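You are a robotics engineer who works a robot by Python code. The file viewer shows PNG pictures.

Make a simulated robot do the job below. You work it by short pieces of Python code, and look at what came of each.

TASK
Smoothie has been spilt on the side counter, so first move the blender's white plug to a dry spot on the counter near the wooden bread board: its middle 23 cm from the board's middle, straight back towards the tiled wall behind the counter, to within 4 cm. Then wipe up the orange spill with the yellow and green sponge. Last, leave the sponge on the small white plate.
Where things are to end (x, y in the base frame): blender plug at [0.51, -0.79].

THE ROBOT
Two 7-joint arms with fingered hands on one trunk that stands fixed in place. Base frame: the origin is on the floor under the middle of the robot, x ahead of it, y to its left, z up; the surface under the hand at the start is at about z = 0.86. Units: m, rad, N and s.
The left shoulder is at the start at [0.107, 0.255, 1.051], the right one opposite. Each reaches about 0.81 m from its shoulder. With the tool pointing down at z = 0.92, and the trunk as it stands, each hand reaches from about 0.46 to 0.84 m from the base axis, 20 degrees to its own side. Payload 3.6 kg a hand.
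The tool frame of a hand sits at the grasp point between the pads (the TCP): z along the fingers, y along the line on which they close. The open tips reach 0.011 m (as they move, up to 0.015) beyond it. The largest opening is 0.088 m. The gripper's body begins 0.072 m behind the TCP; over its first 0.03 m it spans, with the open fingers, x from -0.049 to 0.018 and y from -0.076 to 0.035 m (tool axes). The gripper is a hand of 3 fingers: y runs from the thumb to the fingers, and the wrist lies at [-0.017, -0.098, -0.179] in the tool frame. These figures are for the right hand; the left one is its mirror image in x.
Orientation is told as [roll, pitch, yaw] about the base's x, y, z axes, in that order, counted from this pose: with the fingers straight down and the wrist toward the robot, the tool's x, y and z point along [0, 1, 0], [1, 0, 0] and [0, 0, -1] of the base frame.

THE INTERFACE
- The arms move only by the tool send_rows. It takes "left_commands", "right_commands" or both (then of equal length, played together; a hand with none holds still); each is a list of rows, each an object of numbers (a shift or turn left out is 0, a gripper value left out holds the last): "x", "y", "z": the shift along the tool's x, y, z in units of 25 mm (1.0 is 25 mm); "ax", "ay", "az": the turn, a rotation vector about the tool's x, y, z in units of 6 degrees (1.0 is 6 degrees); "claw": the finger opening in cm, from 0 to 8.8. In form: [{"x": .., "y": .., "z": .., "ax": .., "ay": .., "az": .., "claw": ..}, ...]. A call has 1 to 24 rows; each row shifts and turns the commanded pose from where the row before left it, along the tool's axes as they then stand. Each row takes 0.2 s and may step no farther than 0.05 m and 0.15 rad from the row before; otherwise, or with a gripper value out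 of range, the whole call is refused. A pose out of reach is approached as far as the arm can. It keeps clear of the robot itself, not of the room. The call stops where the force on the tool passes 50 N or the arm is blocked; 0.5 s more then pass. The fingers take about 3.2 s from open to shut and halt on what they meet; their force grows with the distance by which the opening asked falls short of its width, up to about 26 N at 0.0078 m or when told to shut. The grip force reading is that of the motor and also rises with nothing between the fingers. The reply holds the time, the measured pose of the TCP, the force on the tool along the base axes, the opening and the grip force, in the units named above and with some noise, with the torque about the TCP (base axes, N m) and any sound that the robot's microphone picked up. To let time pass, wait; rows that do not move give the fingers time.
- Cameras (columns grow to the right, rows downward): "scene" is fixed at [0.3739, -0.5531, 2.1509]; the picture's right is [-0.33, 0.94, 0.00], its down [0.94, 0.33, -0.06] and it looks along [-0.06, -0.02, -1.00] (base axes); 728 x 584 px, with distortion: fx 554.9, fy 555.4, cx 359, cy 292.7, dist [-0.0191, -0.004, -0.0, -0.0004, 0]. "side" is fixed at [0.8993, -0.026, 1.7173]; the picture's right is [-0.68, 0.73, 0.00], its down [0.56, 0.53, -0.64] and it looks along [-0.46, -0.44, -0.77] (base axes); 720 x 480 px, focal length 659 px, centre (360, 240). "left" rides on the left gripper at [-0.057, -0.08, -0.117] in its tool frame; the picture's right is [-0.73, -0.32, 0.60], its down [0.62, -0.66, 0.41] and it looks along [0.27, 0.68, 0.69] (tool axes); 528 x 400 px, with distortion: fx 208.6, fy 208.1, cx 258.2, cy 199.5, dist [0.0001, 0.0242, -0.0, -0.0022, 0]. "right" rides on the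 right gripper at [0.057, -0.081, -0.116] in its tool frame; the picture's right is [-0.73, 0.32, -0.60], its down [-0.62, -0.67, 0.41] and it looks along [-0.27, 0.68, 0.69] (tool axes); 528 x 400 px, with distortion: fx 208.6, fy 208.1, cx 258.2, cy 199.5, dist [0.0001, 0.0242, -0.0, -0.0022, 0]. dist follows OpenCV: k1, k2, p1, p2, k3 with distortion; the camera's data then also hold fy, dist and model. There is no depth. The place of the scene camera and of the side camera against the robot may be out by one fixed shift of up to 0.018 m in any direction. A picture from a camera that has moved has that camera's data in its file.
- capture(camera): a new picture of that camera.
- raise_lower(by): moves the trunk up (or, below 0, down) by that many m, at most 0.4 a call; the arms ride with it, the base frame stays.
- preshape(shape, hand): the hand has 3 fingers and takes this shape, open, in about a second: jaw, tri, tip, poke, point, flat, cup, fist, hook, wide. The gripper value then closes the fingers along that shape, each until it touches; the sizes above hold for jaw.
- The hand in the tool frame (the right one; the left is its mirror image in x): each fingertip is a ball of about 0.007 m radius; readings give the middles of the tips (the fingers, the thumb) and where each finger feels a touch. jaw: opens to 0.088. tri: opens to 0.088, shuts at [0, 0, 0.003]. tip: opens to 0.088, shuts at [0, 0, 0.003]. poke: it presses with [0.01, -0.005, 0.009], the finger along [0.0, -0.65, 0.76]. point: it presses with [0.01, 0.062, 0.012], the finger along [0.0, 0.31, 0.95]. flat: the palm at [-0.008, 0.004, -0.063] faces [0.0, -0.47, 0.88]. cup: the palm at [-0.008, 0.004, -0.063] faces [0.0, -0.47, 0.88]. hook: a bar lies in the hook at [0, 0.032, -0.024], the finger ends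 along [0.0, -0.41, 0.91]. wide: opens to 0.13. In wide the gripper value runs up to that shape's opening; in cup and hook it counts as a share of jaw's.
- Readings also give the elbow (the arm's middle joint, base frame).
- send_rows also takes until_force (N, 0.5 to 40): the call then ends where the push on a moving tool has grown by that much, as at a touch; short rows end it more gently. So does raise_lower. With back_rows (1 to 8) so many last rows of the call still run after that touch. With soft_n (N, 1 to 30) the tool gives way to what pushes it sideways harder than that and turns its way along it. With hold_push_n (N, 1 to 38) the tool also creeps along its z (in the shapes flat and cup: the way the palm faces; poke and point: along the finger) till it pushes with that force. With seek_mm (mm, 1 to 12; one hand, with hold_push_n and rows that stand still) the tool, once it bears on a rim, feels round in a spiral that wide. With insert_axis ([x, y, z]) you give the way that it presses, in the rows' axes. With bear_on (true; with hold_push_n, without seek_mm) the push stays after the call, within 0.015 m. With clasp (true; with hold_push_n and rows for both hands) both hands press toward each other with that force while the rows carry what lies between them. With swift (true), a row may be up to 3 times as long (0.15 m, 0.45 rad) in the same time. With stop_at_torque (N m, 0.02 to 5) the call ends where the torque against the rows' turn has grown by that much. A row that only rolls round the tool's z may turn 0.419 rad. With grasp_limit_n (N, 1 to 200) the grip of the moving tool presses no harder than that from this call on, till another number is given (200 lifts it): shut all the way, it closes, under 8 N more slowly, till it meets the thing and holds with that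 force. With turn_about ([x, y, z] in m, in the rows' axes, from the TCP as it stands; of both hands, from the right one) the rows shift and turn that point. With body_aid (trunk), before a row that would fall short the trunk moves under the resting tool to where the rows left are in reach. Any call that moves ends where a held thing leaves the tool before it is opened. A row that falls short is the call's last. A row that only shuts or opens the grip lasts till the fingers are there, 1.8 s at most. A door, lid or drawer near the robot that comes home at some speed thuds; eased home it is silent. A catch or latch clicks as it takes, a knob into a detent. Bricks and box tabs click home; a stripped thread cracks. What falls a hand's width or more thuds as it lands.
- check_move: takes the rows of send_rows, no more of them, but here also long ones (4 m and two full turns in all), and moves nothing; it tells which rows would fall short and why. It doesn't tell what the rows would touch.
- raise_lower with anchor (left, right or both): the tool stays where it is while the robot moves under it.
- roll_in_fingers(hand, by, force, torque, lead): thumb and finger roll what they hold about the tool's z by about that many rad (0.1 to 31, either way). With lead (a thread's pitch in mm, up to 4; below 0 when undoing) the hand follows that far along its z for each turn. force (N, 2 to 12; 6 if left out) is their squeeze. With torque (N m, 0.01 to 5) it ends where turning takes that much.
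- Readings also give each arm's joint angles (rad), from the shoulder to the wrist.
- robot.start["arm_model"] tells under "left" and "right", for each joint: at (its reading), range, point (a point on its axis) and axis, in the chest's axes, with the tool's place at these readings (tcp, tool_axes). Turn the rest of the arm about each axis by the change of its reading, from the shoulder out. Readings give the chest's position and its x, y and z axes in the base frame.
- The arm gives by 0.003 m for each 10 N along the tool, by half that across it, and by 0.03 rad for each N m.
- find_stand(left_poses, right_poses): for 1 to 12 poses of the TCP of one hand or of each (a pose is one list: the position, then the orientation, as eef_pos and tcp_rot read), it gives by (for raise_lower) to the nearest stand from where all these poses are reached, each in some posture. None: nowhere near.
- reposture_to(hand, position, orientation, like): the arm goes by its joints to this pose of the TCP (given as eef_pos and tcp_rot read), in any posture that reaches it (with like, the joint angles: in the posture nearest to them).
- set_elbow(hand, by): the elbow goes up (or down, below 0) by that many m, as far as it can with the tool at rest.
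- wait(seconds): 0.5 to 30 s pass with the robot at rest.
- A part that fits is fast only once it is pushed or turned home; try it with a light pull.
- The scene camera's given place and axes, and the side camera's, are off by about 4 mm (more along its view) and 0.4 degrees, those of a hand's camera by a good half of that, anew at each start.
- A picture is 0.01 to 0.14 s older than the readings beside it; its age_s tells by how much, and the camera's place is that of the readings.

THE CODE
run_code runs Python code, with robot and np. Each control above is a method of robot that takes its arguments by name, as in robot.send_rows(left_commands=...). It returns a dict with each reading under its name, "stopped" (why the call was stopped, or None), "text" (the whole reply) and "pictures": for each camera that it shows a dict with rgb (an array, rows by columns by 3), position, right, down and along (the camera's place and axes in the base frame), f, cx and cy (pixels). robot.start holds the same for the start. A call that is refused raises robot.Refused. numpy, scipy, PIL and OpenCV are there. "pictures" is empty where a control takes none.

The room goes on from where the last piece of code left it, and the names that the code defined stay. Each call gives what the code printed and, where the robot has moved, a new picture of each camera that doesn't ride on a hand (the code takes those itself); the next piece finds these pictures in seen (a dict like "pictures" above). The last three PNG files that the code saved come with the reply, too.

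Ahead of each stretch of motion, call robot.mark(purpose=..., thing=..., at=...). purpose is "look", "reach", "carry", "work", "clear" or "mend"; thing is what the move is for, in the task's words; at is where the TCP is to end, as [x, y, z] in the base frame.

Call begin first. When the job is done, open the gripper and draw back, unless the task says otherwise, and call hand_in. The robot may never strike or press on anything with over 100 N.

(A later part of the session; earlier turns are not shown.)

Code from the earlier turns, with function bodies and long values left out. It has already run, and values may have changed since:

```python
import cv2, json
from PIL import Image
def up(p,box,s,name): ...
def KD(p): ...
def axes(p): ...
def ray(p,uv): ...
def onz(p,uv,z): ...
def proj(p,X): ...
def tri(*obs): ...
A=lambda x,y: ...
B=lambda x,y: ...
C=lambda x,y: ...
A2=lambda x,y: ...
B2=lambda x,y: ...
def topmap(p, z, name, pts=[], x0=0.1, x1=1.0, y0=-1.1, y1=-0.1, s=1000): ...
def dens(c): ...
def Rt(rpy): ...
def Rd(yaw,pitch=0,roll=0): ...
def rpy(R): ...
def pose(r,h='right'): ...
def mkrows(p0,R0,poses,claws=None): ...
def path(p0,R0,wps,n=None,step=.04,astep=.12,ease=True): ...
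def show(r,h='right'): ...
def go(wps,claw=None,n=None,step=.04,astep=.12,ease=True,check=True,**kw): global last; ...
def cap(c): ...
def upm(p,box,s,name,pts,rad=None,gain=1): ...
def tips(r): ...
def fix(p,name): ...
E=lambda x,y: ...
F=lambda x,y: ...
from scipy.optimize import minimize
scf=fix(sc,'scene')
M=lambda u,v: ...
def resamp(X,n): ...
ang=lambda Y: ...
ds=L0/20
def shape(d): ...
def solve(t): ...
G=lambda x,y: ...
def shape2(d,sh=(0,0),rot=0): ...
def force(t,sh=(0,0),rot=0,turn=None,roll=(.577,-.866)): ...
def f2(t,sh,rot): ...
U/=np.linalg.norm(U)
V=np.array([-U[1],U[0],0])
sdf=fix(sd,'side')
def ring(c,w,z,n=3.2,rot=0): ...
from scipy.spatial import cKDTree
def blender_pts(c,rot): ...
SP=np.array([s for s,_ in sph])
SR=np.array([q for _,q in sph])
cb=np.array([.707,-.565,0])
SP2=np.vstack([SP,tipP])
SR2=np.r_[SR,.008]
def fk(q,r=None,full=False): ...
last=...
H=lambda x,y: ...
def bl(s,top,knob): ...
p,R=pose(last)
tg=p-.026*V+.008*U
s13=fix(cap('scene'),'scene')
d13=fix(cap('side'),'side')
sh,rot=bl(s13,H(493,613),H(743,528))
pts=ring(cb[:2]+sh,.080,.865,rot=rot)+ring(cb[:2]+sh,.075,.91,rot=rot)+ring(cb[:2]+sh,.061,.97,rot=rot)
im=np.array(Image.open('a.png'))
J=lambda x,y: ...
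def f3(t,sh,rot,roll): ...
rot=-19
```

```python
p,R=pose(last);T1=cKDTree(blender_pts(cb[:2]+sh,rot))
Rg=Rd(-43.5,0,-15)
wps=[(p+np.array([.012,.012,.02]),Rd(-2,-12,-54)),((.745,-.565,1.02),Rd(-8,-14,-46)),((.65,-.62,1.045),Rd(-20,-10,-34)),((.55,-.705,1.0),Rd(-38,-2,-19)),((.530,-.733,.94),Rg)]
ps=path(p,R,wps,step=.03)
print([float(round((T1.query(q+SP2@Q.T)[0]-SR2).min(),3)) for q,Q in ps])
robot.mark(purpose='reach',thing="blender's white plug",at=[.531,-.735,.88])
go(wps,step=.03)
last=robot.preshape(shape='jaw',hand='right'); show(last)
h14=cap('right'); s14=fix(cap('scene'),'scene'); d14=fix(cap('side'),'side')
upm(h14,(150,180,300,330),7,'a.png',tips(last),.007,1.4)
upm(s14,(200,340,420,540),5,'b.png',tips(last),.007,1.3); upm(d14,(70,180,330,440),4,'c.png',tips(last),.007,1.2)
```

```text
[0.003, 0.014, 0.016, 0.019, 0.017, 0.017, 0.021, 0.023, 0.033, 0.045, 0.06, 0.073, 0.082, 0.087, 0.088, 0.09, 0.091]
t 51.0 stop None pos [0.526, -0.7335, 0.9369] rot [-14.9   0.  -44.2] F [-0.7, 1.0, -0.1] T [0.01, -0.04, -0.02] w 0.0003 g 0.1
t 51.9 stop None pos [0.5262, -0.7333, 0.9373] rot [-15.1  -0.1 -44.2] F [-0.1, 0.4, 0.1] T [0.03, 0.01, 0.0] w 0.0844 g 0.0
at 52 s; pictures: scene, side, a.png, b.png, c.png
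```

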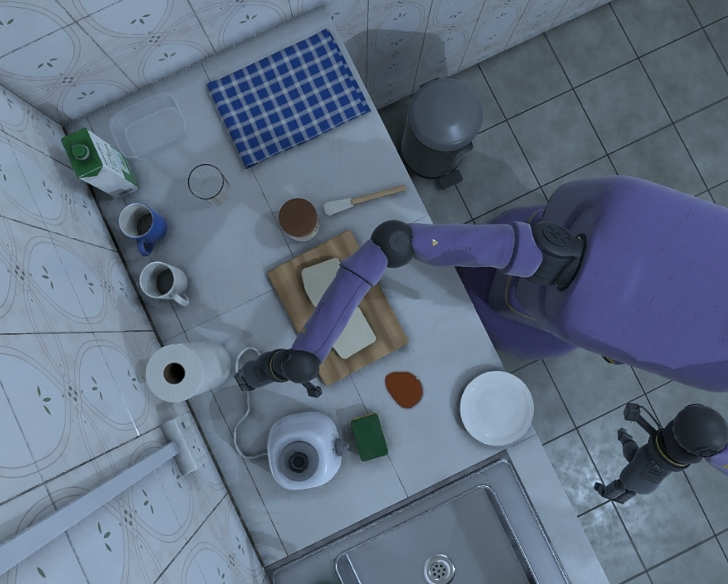

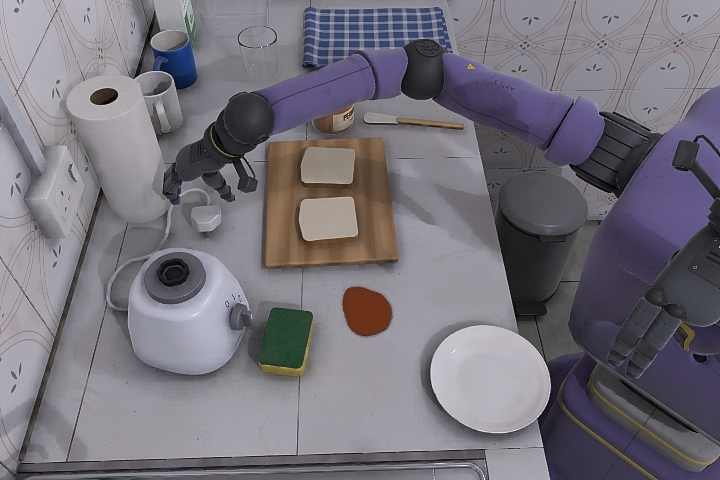

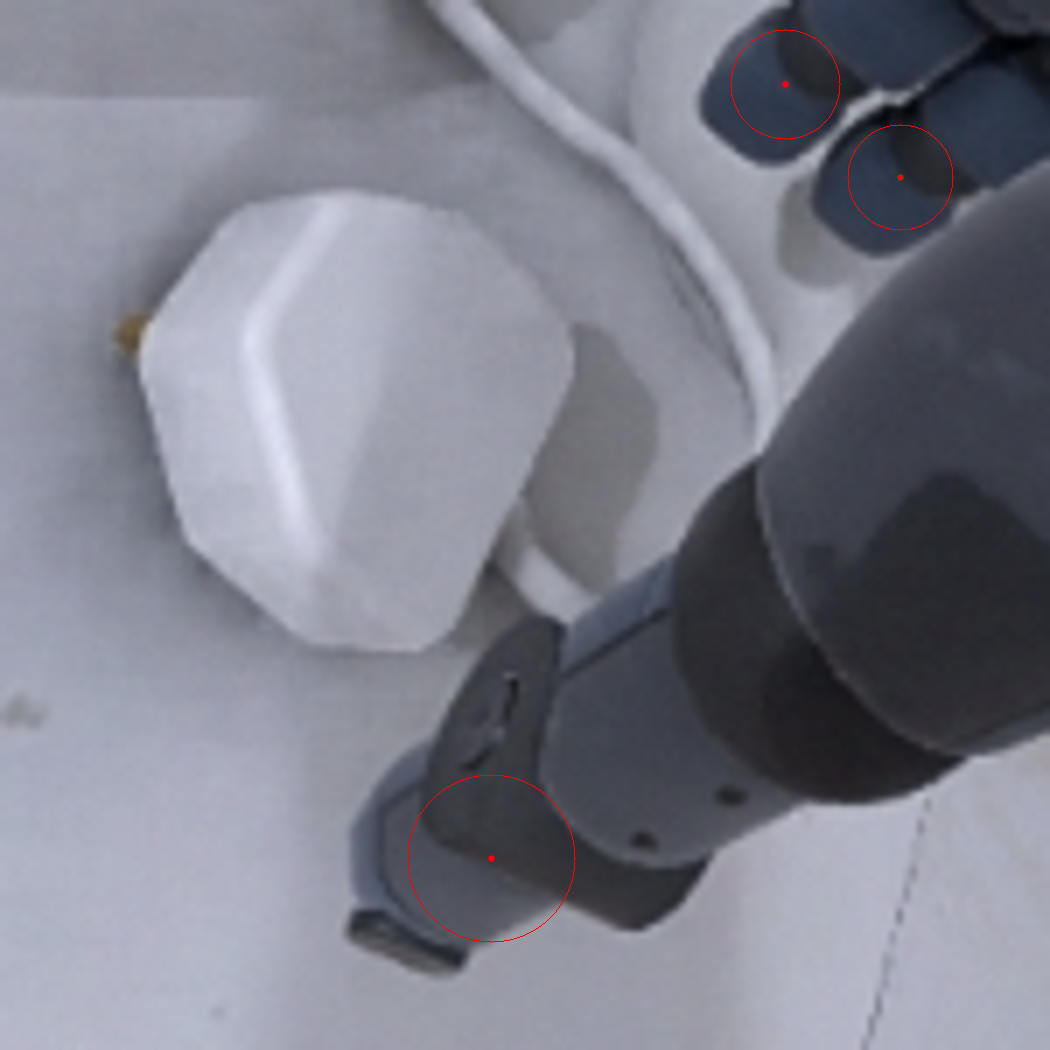

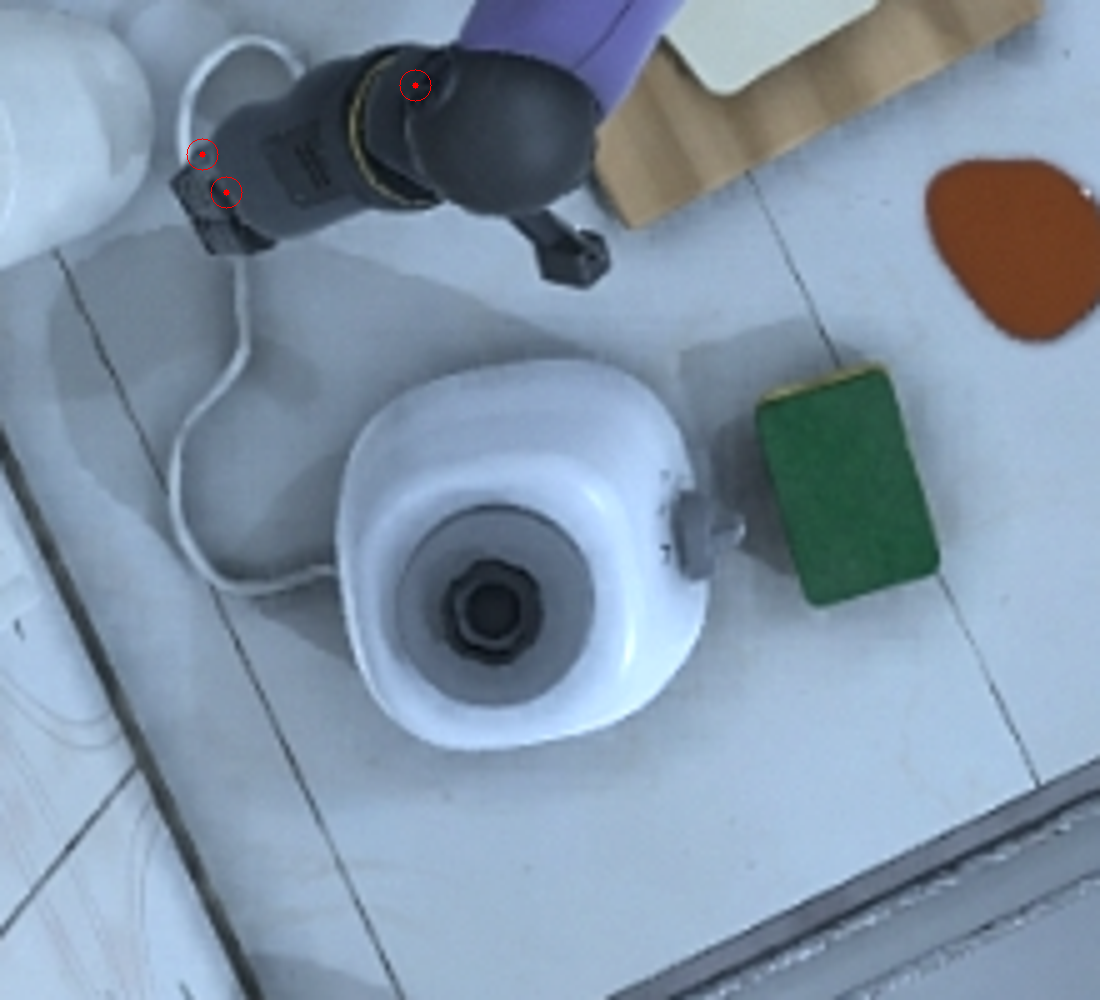

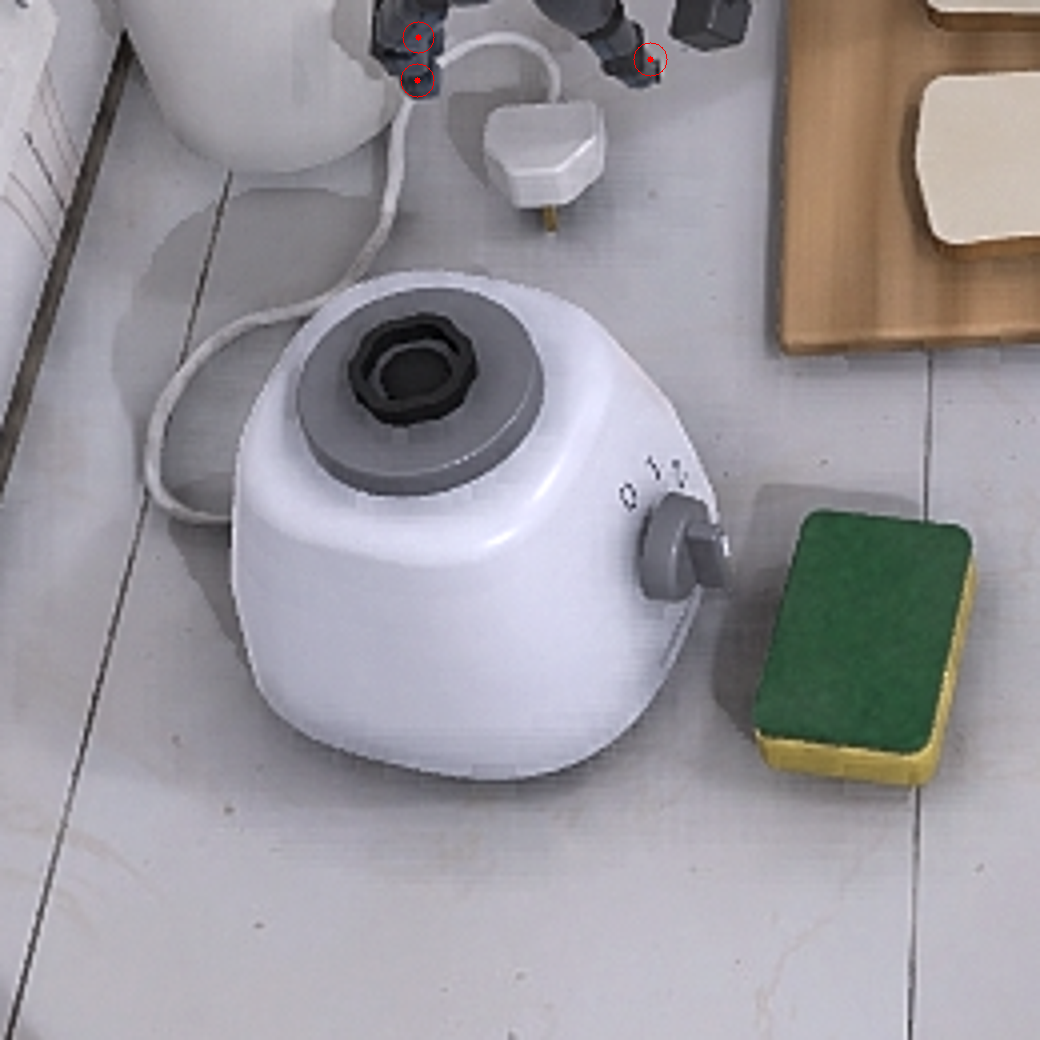

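```python
Rh=Rd(-43.5)
cc=np.array([onz(h14,F(*q),z) for q,z in [((432,650),.890),((315,560),.890),((250,330),.893),((338,195),.893),((465,212),.892),((578,345),.891)]])
print(cc); ctr=cc[[0,1,4,5]].mean(0); print(ctr,onz(h14,F(116,335),.851))
tg=np.r_[(ctr[:2]*.6+.4*np.array([.5305,-.7355])),.8815]+.001*Rh[:,0]; print(tg)
assert np.linalg.norm(tg[:2]-[.531,-.735])<.006
go([(tg+[0,0,.02],Rg),(tg,Rg)],step=.016,claw=6.6)
h15=cap('right')
last=robot.send_rows(right_commands=[{'claw':3.0},{'claw':3.0}],grasp_limit_n=16); print(last['text'][last['text'].find('right_eef'):])
h16=cap('right'); s16=fix(cap('scene'),'scene'); d16=fix(cap('side'),'side')
upm(h15,(130,130,370,370),4,'b.png',[],.007,1.4)
upm(h16,(130,130,370,370),4,'a.png',tips(last),.007,1.4)
upm(d16,(150,160,260,250),9,'c.png',tips(last),.007,1.3)
```

```text
[[ 0.506  -0.7281  0.89  ]
 [ 0.5188 -0.7137  0.89  ]
 [ 0.5445 -0.7064  0.893 ]
 [ 0.5597 -0.7196  0.893 ]
 [ 0.558  -0.7394  0.892 ]
 [ 0.5397 -0.7573  0.891 ]]
[ 0.5306 -0.7346  0.8908] [ 0.5501 -0.7141  0.851 ]
[ 0.5313 -0.7342  0.8815]
t 53.6 stop None pos [0.53, -0.7334, 0.8829] rot [-15.   -0.1 -43.7] F [0.1, -0.7, 0.4] T [-0.05, 0.01, 0.0] w 0.0673 g 0.0
right_eef_pos: [0.5298, -0.7336, 0.8829]
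right_tcp_rot: [-0.262, 0.0, -0.763]
right_ft_force: [0.1, 0.3, 0.4]
right_mean force: [0.1, 0.01, -0.34]
right_wrist_torque: [-0.03, 0.0, 0.03]
right_width: 0.0387
right_gripper_force: 15.9
right_shape: jaw
right_fingertips: [[0.0099, 0.0258, 0.0037], [-0.01, 0.0265, 0.0033], [-0.0028, -0.0309, 0.0024]]
right_touch: [[0.0068, 0.0217, 0.0007], [-0.0052, 0.0207, 0.0026], [-0.0013, -0.0246, 0.0019]]
right_joint angles: [-0.773, 1.829, 0.836, 1.15, 1.178, -1.056, 0.641]
right_elbow: [0.2013, -0.5544, 1.0859]
right joints allow a turn about the tool's z of: [1.222, -0.873]
trunk travel left (down, up): [-0.197, 0.561]
chest position: [0.0929, -0.0009, 1.0547]
chest axes: [[0.9729, 0.0004, -0.2313], [0.0, 1.0, 0.0019], [0.2313, -0.0019, 0.9729]]
at 55 s; pictures: scene, side, b.png, a.png, c.png
```

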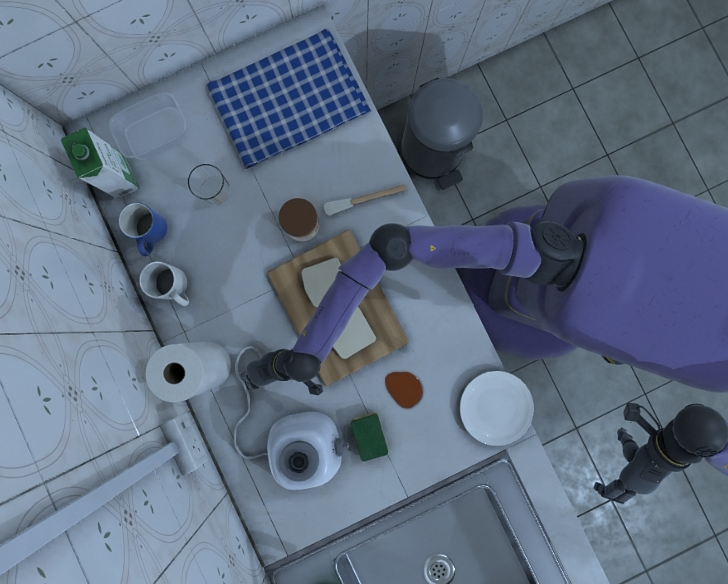

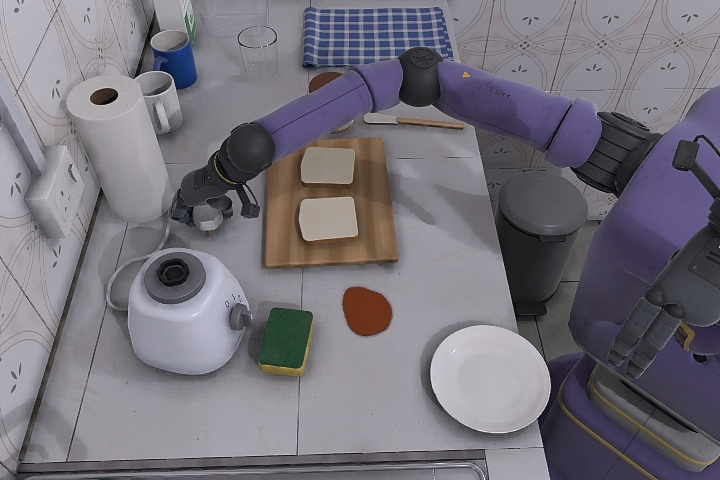

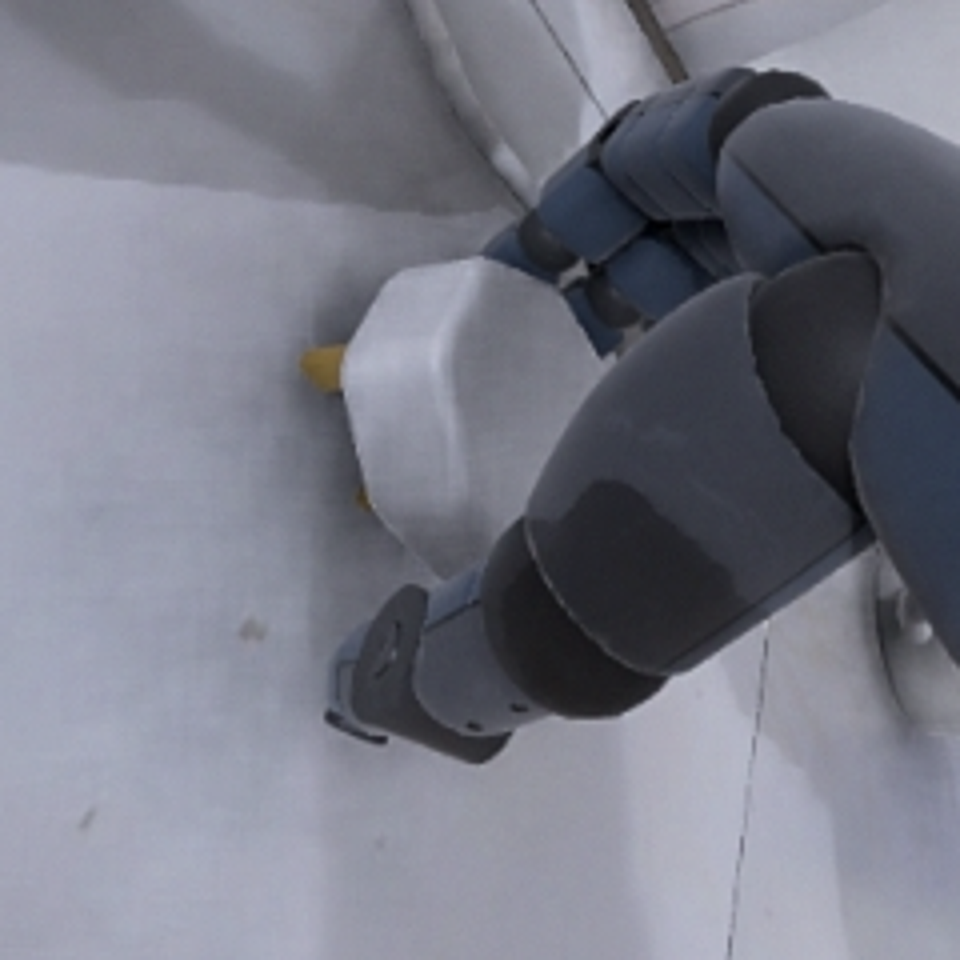

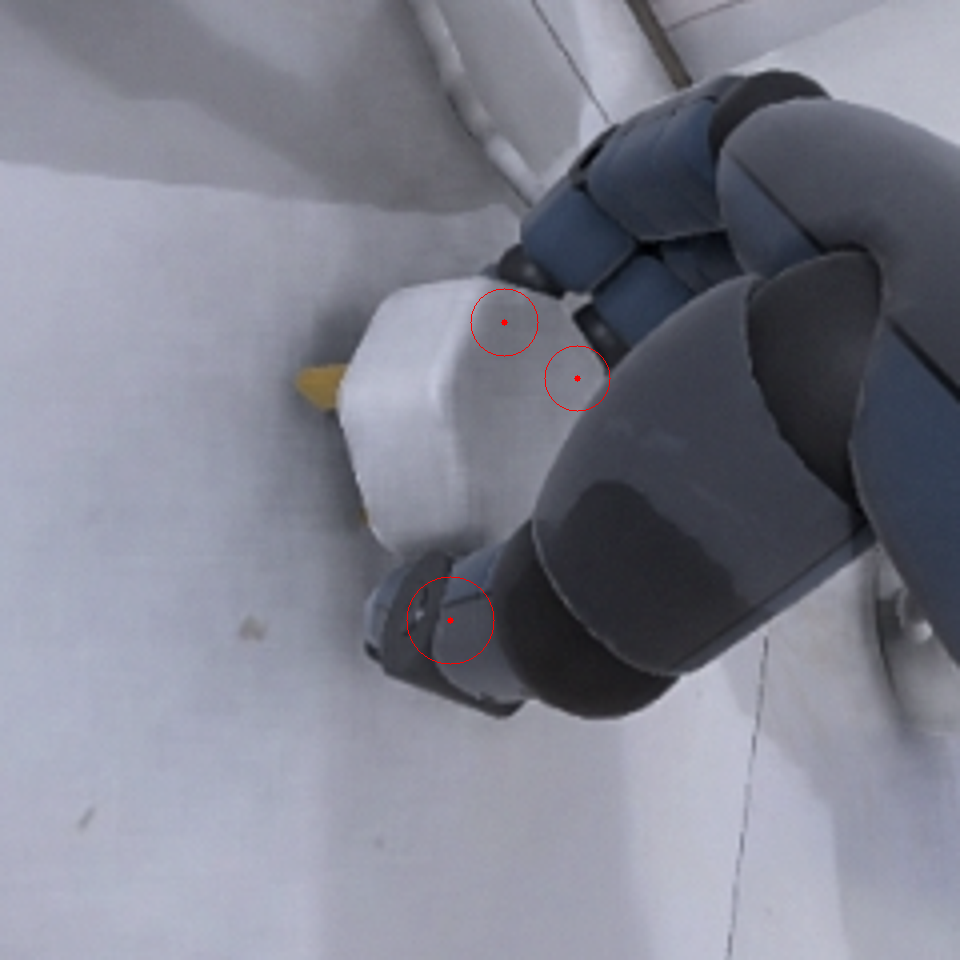

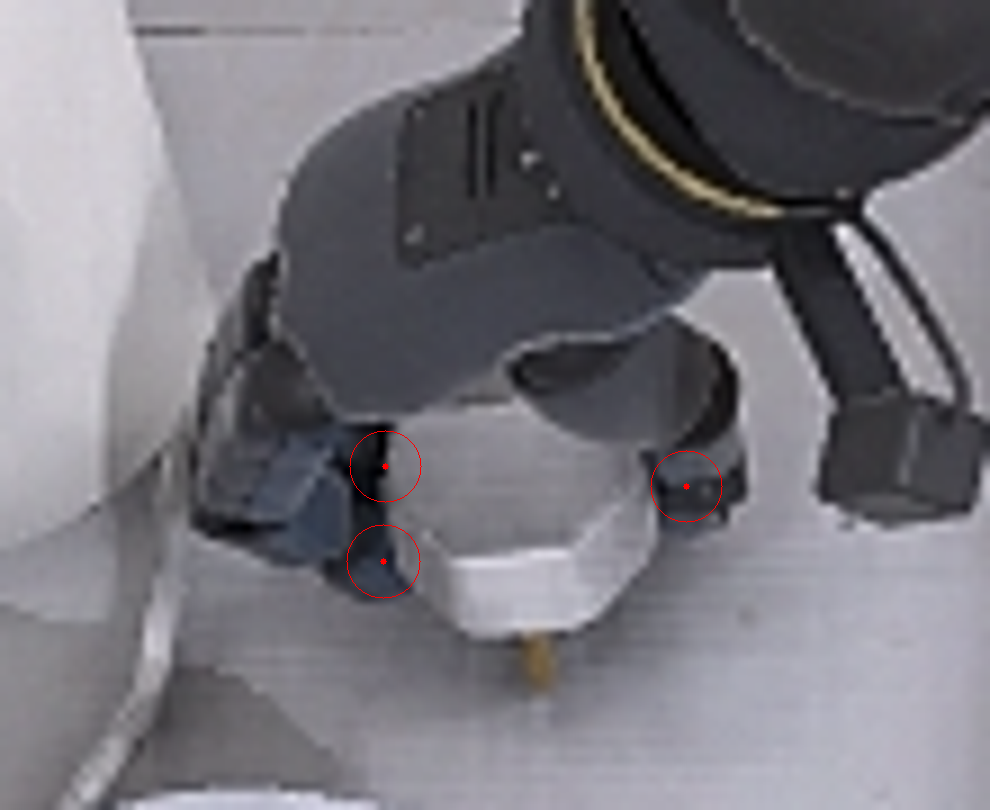

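```python
robot.mark(purpose='carry',thing="blender's white plug",at=[.507,-.790,.883])
go([((.524,-.742,.895),Rd(-36,0,-15)),((.510,-.770,.896),Rd(-14,0,-15)),((.508,-.793,.889),Rd(1,0,-15))],step=.011,astep=.09)
h17=cap('right'); s17=fix(cap('scene'),'scene'); d17=fix(cap('side'),'side')
def rollpos(s):
    g=s['rgb'][345:400,150:200].mean(2); m=(g<55).astype(np.uint8)
    n,l,st,ce=cv2.connectedComponentsWithStats(m);i=1+st[1:,4].argmax();return onz(s,ce[i]+[150,345],1.09)
print(rollpos(scf),rollpos(s16),rollpos(s17))
upm(h17,(130,130,370,370),4,'a.png',[],.007,1.3)
topmap(s17,.885,'b.png',[(.51,-.79,.04),(.51,-.79,.002)],.35,.85,-1.0,-.5,2000)
upm(d17,(130,140,250,250),8,'c.png',[],.007,1.2)
```

```text
t 58.4 stop None pos [0.5092, -0.793, 0.8904] rot [-15.1  -0.4   1.3] F [-0.3, 0.4, -0.2] T [-0.01, 0.01, 0.0] w 0.0385 g 16.5
[ 0.5747 -0.8533  1.09  ] [ 0.5777 -0.8657  1.09  ] [ 0.591  -0.8812  1.09  ]
at 58 s; pictures: scene, side, a.png, b.png, c.png
```

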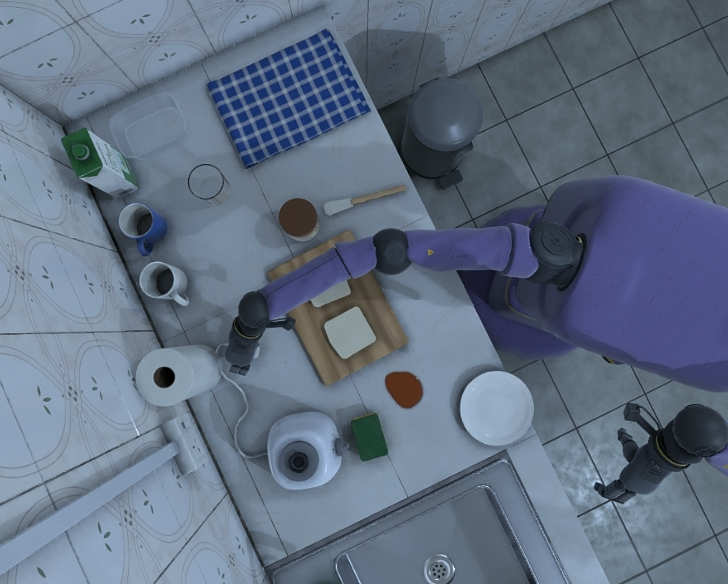

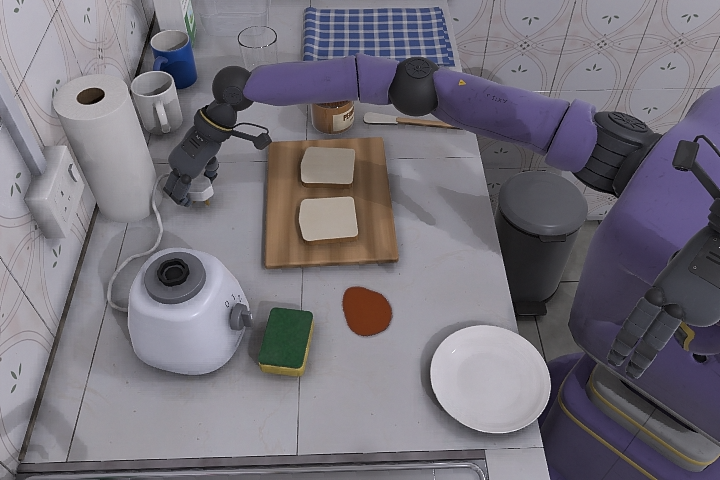

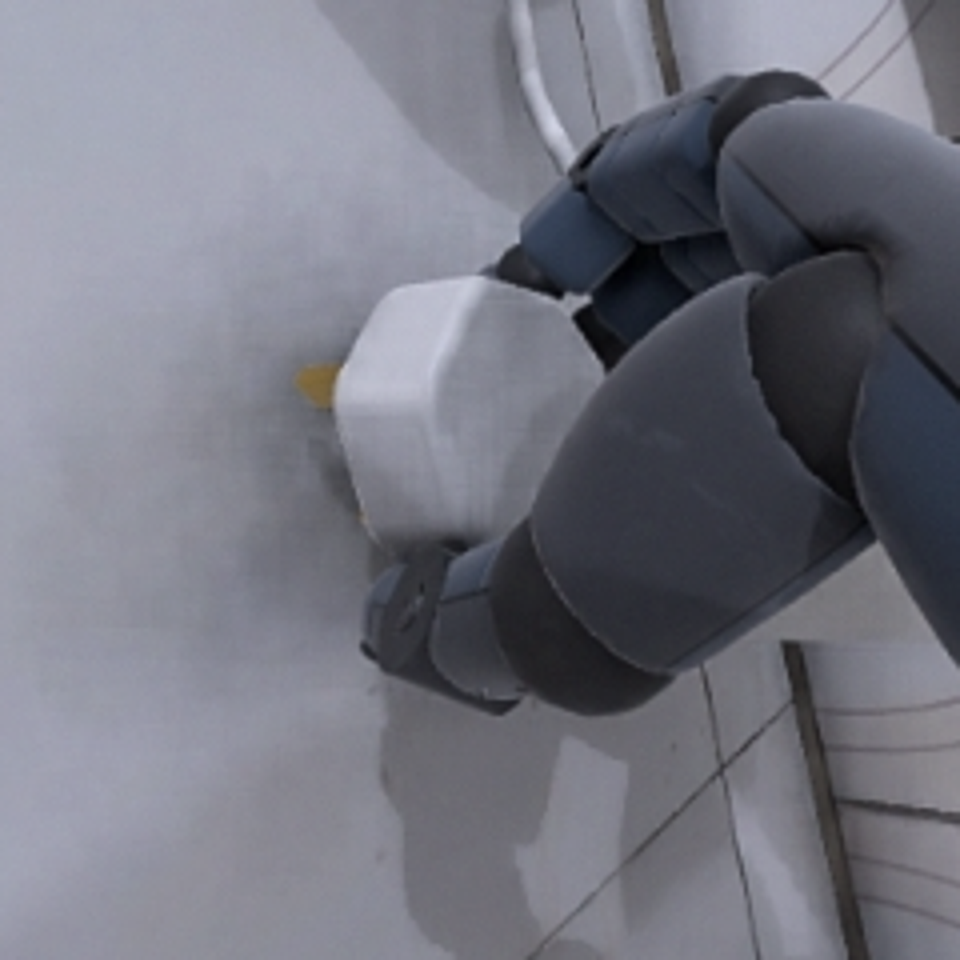

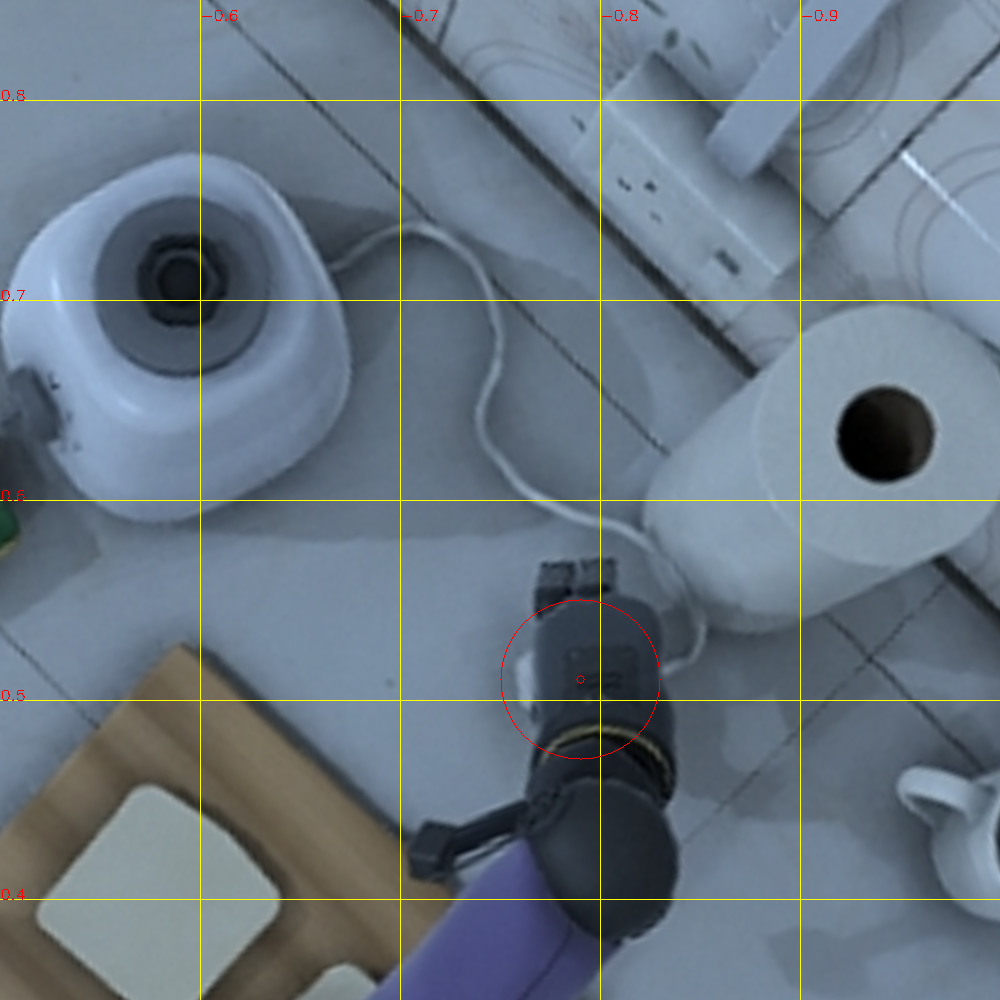

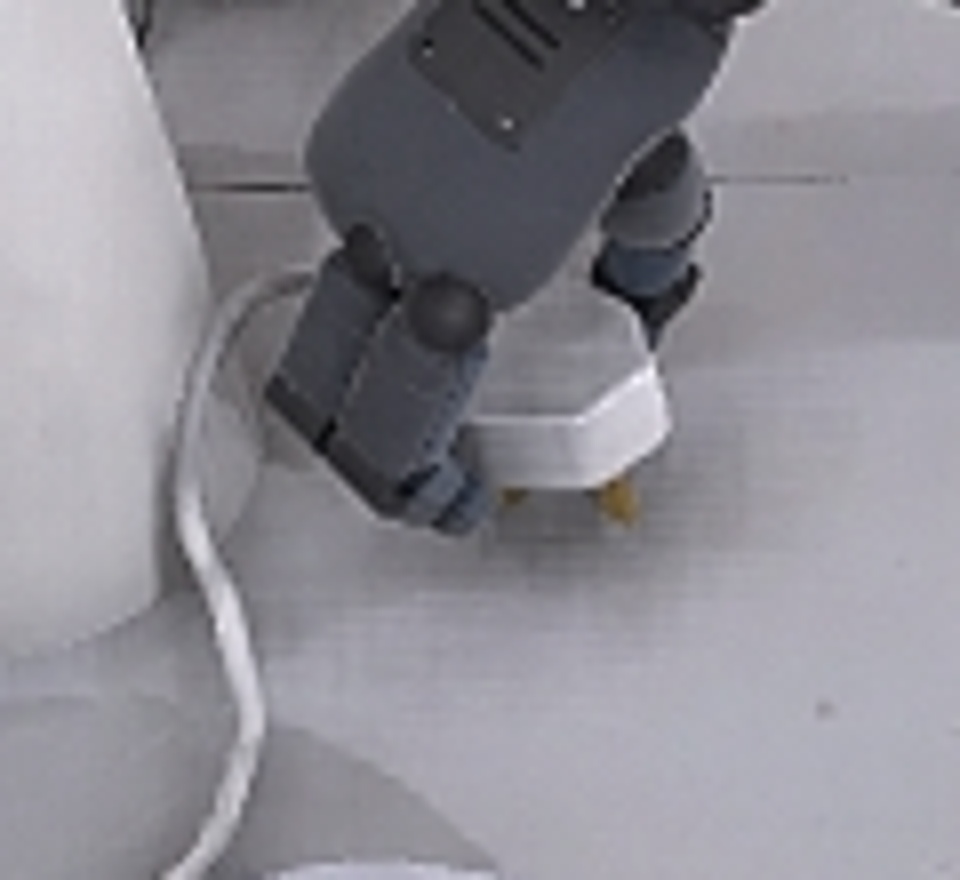

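```python
print([f3(t,sh,np.radians(rot),(.591,-.881))[:2] for t in [(.503,-.779),(.505,-.777)]])
robot.mark(purpose='carry',thing="blender's white plug",at=[.505,-.787,.882])
go([((.505,-.787,.8815),Rd(-1,0,-15))],n=4,ease=False,until_force=3)
robot.mark(purpose='clear',thing="blender's white plug",at=[.505,-.787,.882])
last=robot.send_rows(right_commands=[{'claw':4.6},{'claw':6.0}]); show(last); print(last.get('right_touch'))
h18=cap('right'); s18=fix(cap('scene'),'scene'); d18=fix(cap('side'),'side')
print(rollpos(s18))
upm(h18,(130,130,370,370),4,'a.png',[],.007,1.3)
topmap(s18,.885,'b.png',[(.51,-.79,.04),(.51,-.79,.002)],.35,.85,-1.0,-.5,2000)
upm(d18,(130,140,250,250),8,'c.png',[],.007,1.2)
```

```text
[(array([13.7196, 21.22  ]), np.float64(35.43945103942228)), (array([ 9.8509, 20.2092]), np.float64(33.085945116868515))]
t 60.0 stop stopped in row 4 (right hand): the force on the tool changed by as much as was asked; the commanded pose now lies on the row's line, as far along as the tool got pos [0.5058, -0.788, 0.8817] rot [-14.5   0.   -0.7] F [-1.2, -0.1, 0.2] T [0.0, 0.04, -0.02] w 0.0379 g 16.4
t 61.5 stop None pos [0.5058, -0.7881, 0.8815] rot [-14.5  -0.1  -0.7] F [0.0, 0.6, 0.4] T [-0.03, 0.02, 0.0] w 0.0588 g 0.0
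None
[ 0.5911 -0.8812  1.09  ]
at 62 s; pictures: scene, side, a.png, b.png, c.png
```

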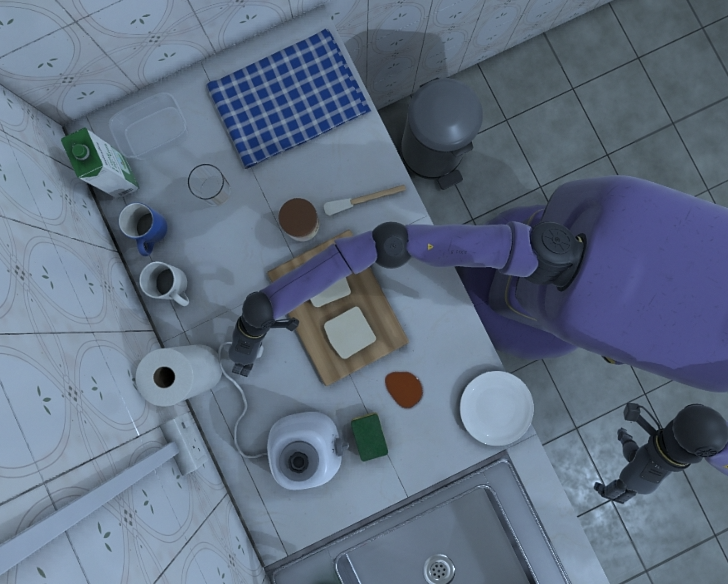

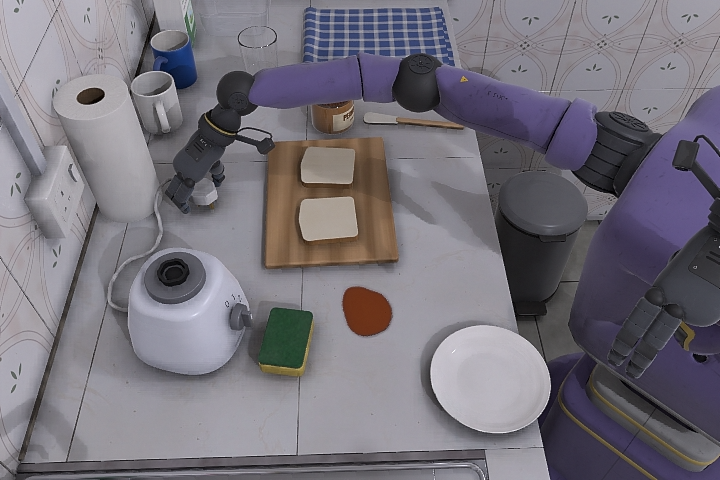

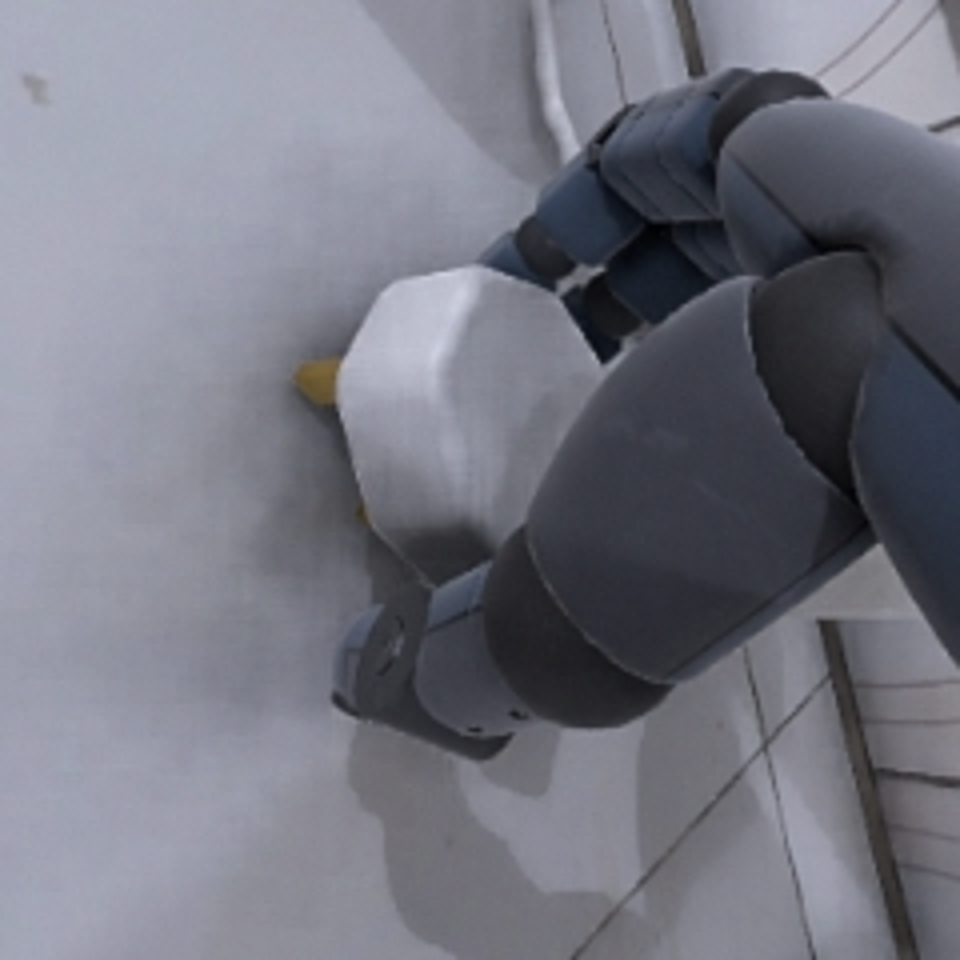

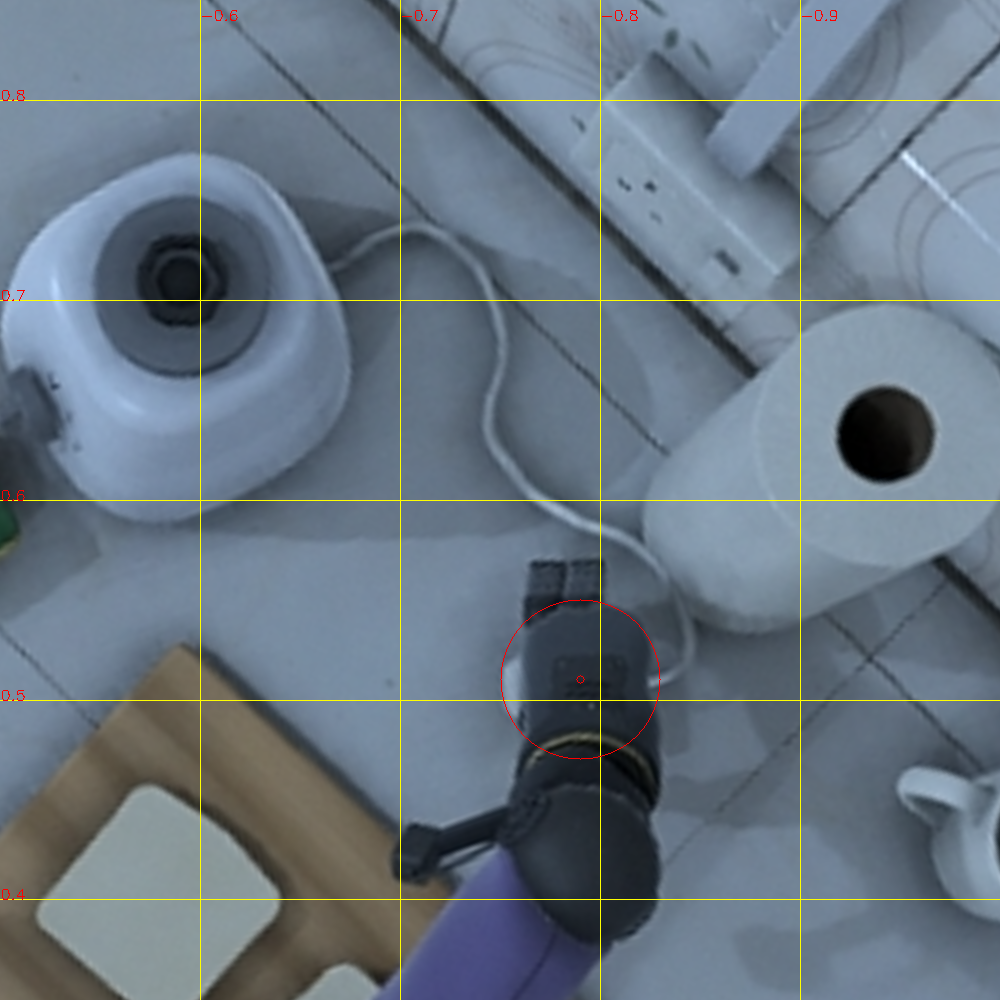

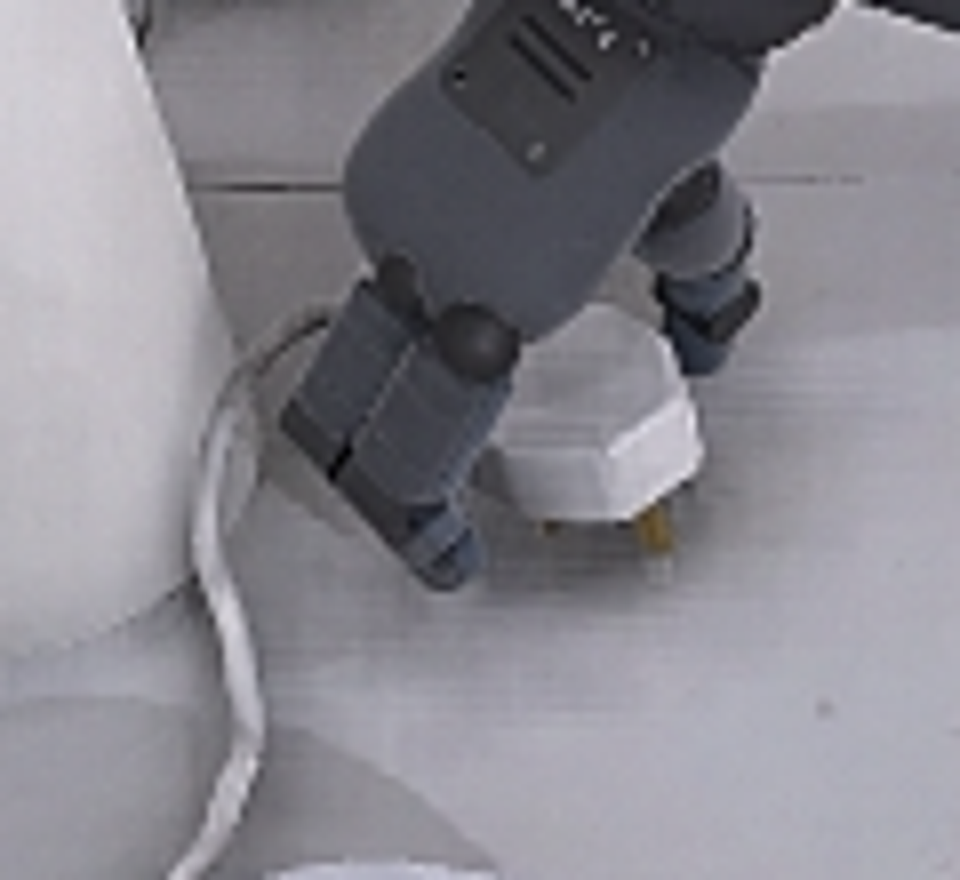

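```python
def seg(p,kind):
    im=p['rgb'].astype(float);R_,G_,B_=im[...,0],im[...,1],im[...,2]
    return {'green':(G_>R_*1.35)&(G_>B_*1.15)&(G_>35),'orange':(R_>G_*1.6)&(R_>B_*2.2)&(R_>60)}[kind].astype(np.uint8)
def blob(p,kind,near,z):
    m=seg(p,kind);n,l,st,ce=cv2.connectedComponentsWithStats(m);u=proj(p,near)[0]
    i=min([i for i in range(1,n) if st[i,4]>100],key=lambda i:np.linalg.norm(ce[i]-u))
    c=cv2.findContours((l==i).astype(np.uint8),cv2.RETR_EXTERNAL,cv2.CHAIN_APPROX_NONE)[0][0][:,0]
    return np.array([onz(p,q,z) for q in c.astype(float)])
for q in (s18,d18): print(cv2.minAreaRect((blob(q,'green',(.603,-.457,.885),.886)[:,:2]*1000).astype(np.float32)))
spill=blob(s18,'orange',(.474,-.415,.853),.853)
print('spill u',(spill@U).min(),(spill@U).max(),'v',(spill@V).min(),(spill@V).max())
Rs=Rd(35.5,0,0)
wps=[((.503,-.778,.935),Rd(-1,0,-15)),((.505,-.66,.985),Rd(10,0,-10)),((.545,-.51,.985),Rd(27,0,-3)),((.598,-.457,.945),Rs)]
p,R=pose(last);ps=path(p,R,wps,step=.035)
JS=np.vstack([SP[:6],[(0,.05,-.03),(0,.045,0),(0,-.045,0),(-.02,-.05,-.05)]]);JR=np.r_[SR[:6],.022,.02,.01,.02]
print([float(round((T1.query(q+JS@Q.T)[0]-JR).min(),3)) for q,Q in ps])
rest=[((.603,-.457,.868),Rs),((.59,-.45,.90),Rs),((.474,-.415,.868),Rd(40)),((.42,-.40,.868),Rd(40)),((.445,-.2,.93),Rd(35)),((.445,-.2,.88),Rd(35))]
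tx=robot.check_move(right_commands=mkrows(p,R,ps+rest))['text'];print(len(ps),tx)
```

```text
((603.7398681640625, -459.3165588378906), (92.64968872070312, 61.7413330078125), 35.43767166137695)
((601.9512939453125, -458.8398132324219), (95.47921752929688, 64.02468872070312), 35.37445831298828)
spill u 0.5979185707832766 0.6663165152477666 v -0.02022581005115448 0.06447432475186016
[0.126, 0.128, 0.125, 0.111, 0.092, 0.076, 0.06, 0.044, 0.034, 0.036, 0.048, 0.043, 0.036, 0.039, 0.044]
15 every row is in reach
right fingertips at the last pose, as now bent (base frame): [[0.468, -0.172, 0.874], [0.48, -0.188, 0.874], [0.412, -0.223, 0.875]]
at 62 s; pictures: scene, side
```

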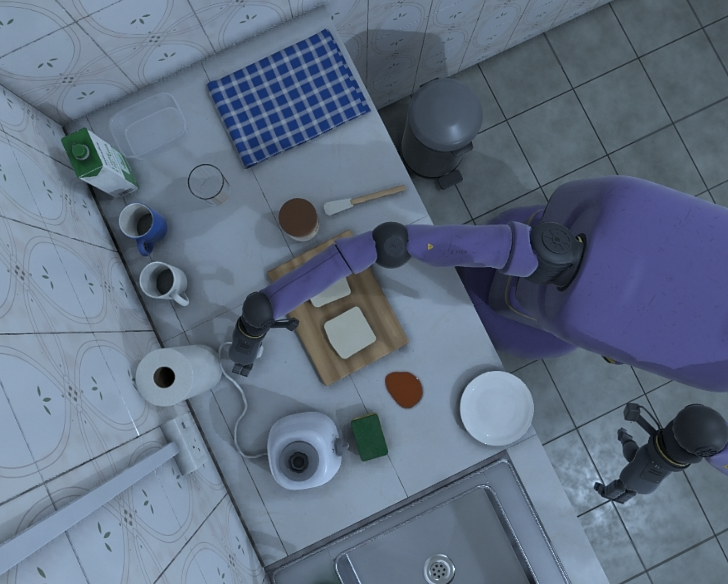

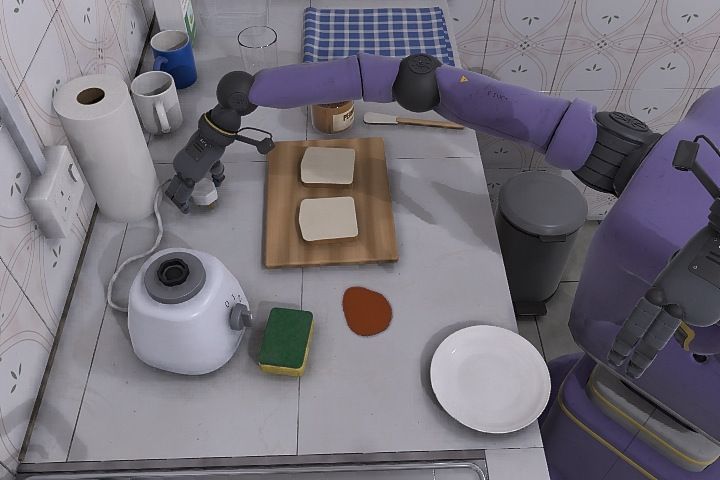

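```python
wps[-1]=((.594,-.449,.94),Rs)
robot.mark(purpose='reach',thing='yellow and green sponge',at=[.603,-.459,.866])
n=len(path(*pose(last),wps,step=.035))
go(wps,step=.035,claw=[6.6,6.6,7.5]+[8.8]*(n-3))
last=robot.preshape(shape='wide',hand='right'); show(last); print(last['right_fingertips'],last['right_joint angles'],last['right_elbow'])
h19=cap('right'); s19=fix(cap('scene'),'scene'); d19=fix(cap('side'),'side')
upm(h19,(0,0,528,400),2,'a.png',tips(last),.007,1.3)
topmap(s19,.888,'b.png',[(.51,-.79,.04),(.51,-.79,.002)],.3,.8,-.95,-.3,1600)
upm(d19,(130,140,400,400),4,'c.png',tips(last),.007,1.2)
```

```text
t 65.5 stop None pos [0.5937, -0.449, 0.9384] rot [-0.1  0.3 35.3] F [-0.9, -0.4, 0.3] T [0.03, 0.01, 0.03] w 0.0881 g 0.1
t 66.4 stop None pos [0.5937, -0.4488, 0.9384] rot [-0.1  0.3 35.3] F [0.5, 0.4, 0.6] T [0.02, -0.02, -0.01] w 0.1298 g 0.0
[[0.0099, 0.0707, -0.0112], [-0.0105, 0.0716, -0.0115], [-0.0002, -0.0713, -0.0124]] [-0.747, 1.953, 0.979, 1.414, 2.096, -1.004, -0.548] [0.2336, -0.535, 1.1137]
at 66 s; pictures: scene, side, a.png, b.png, c.png
```

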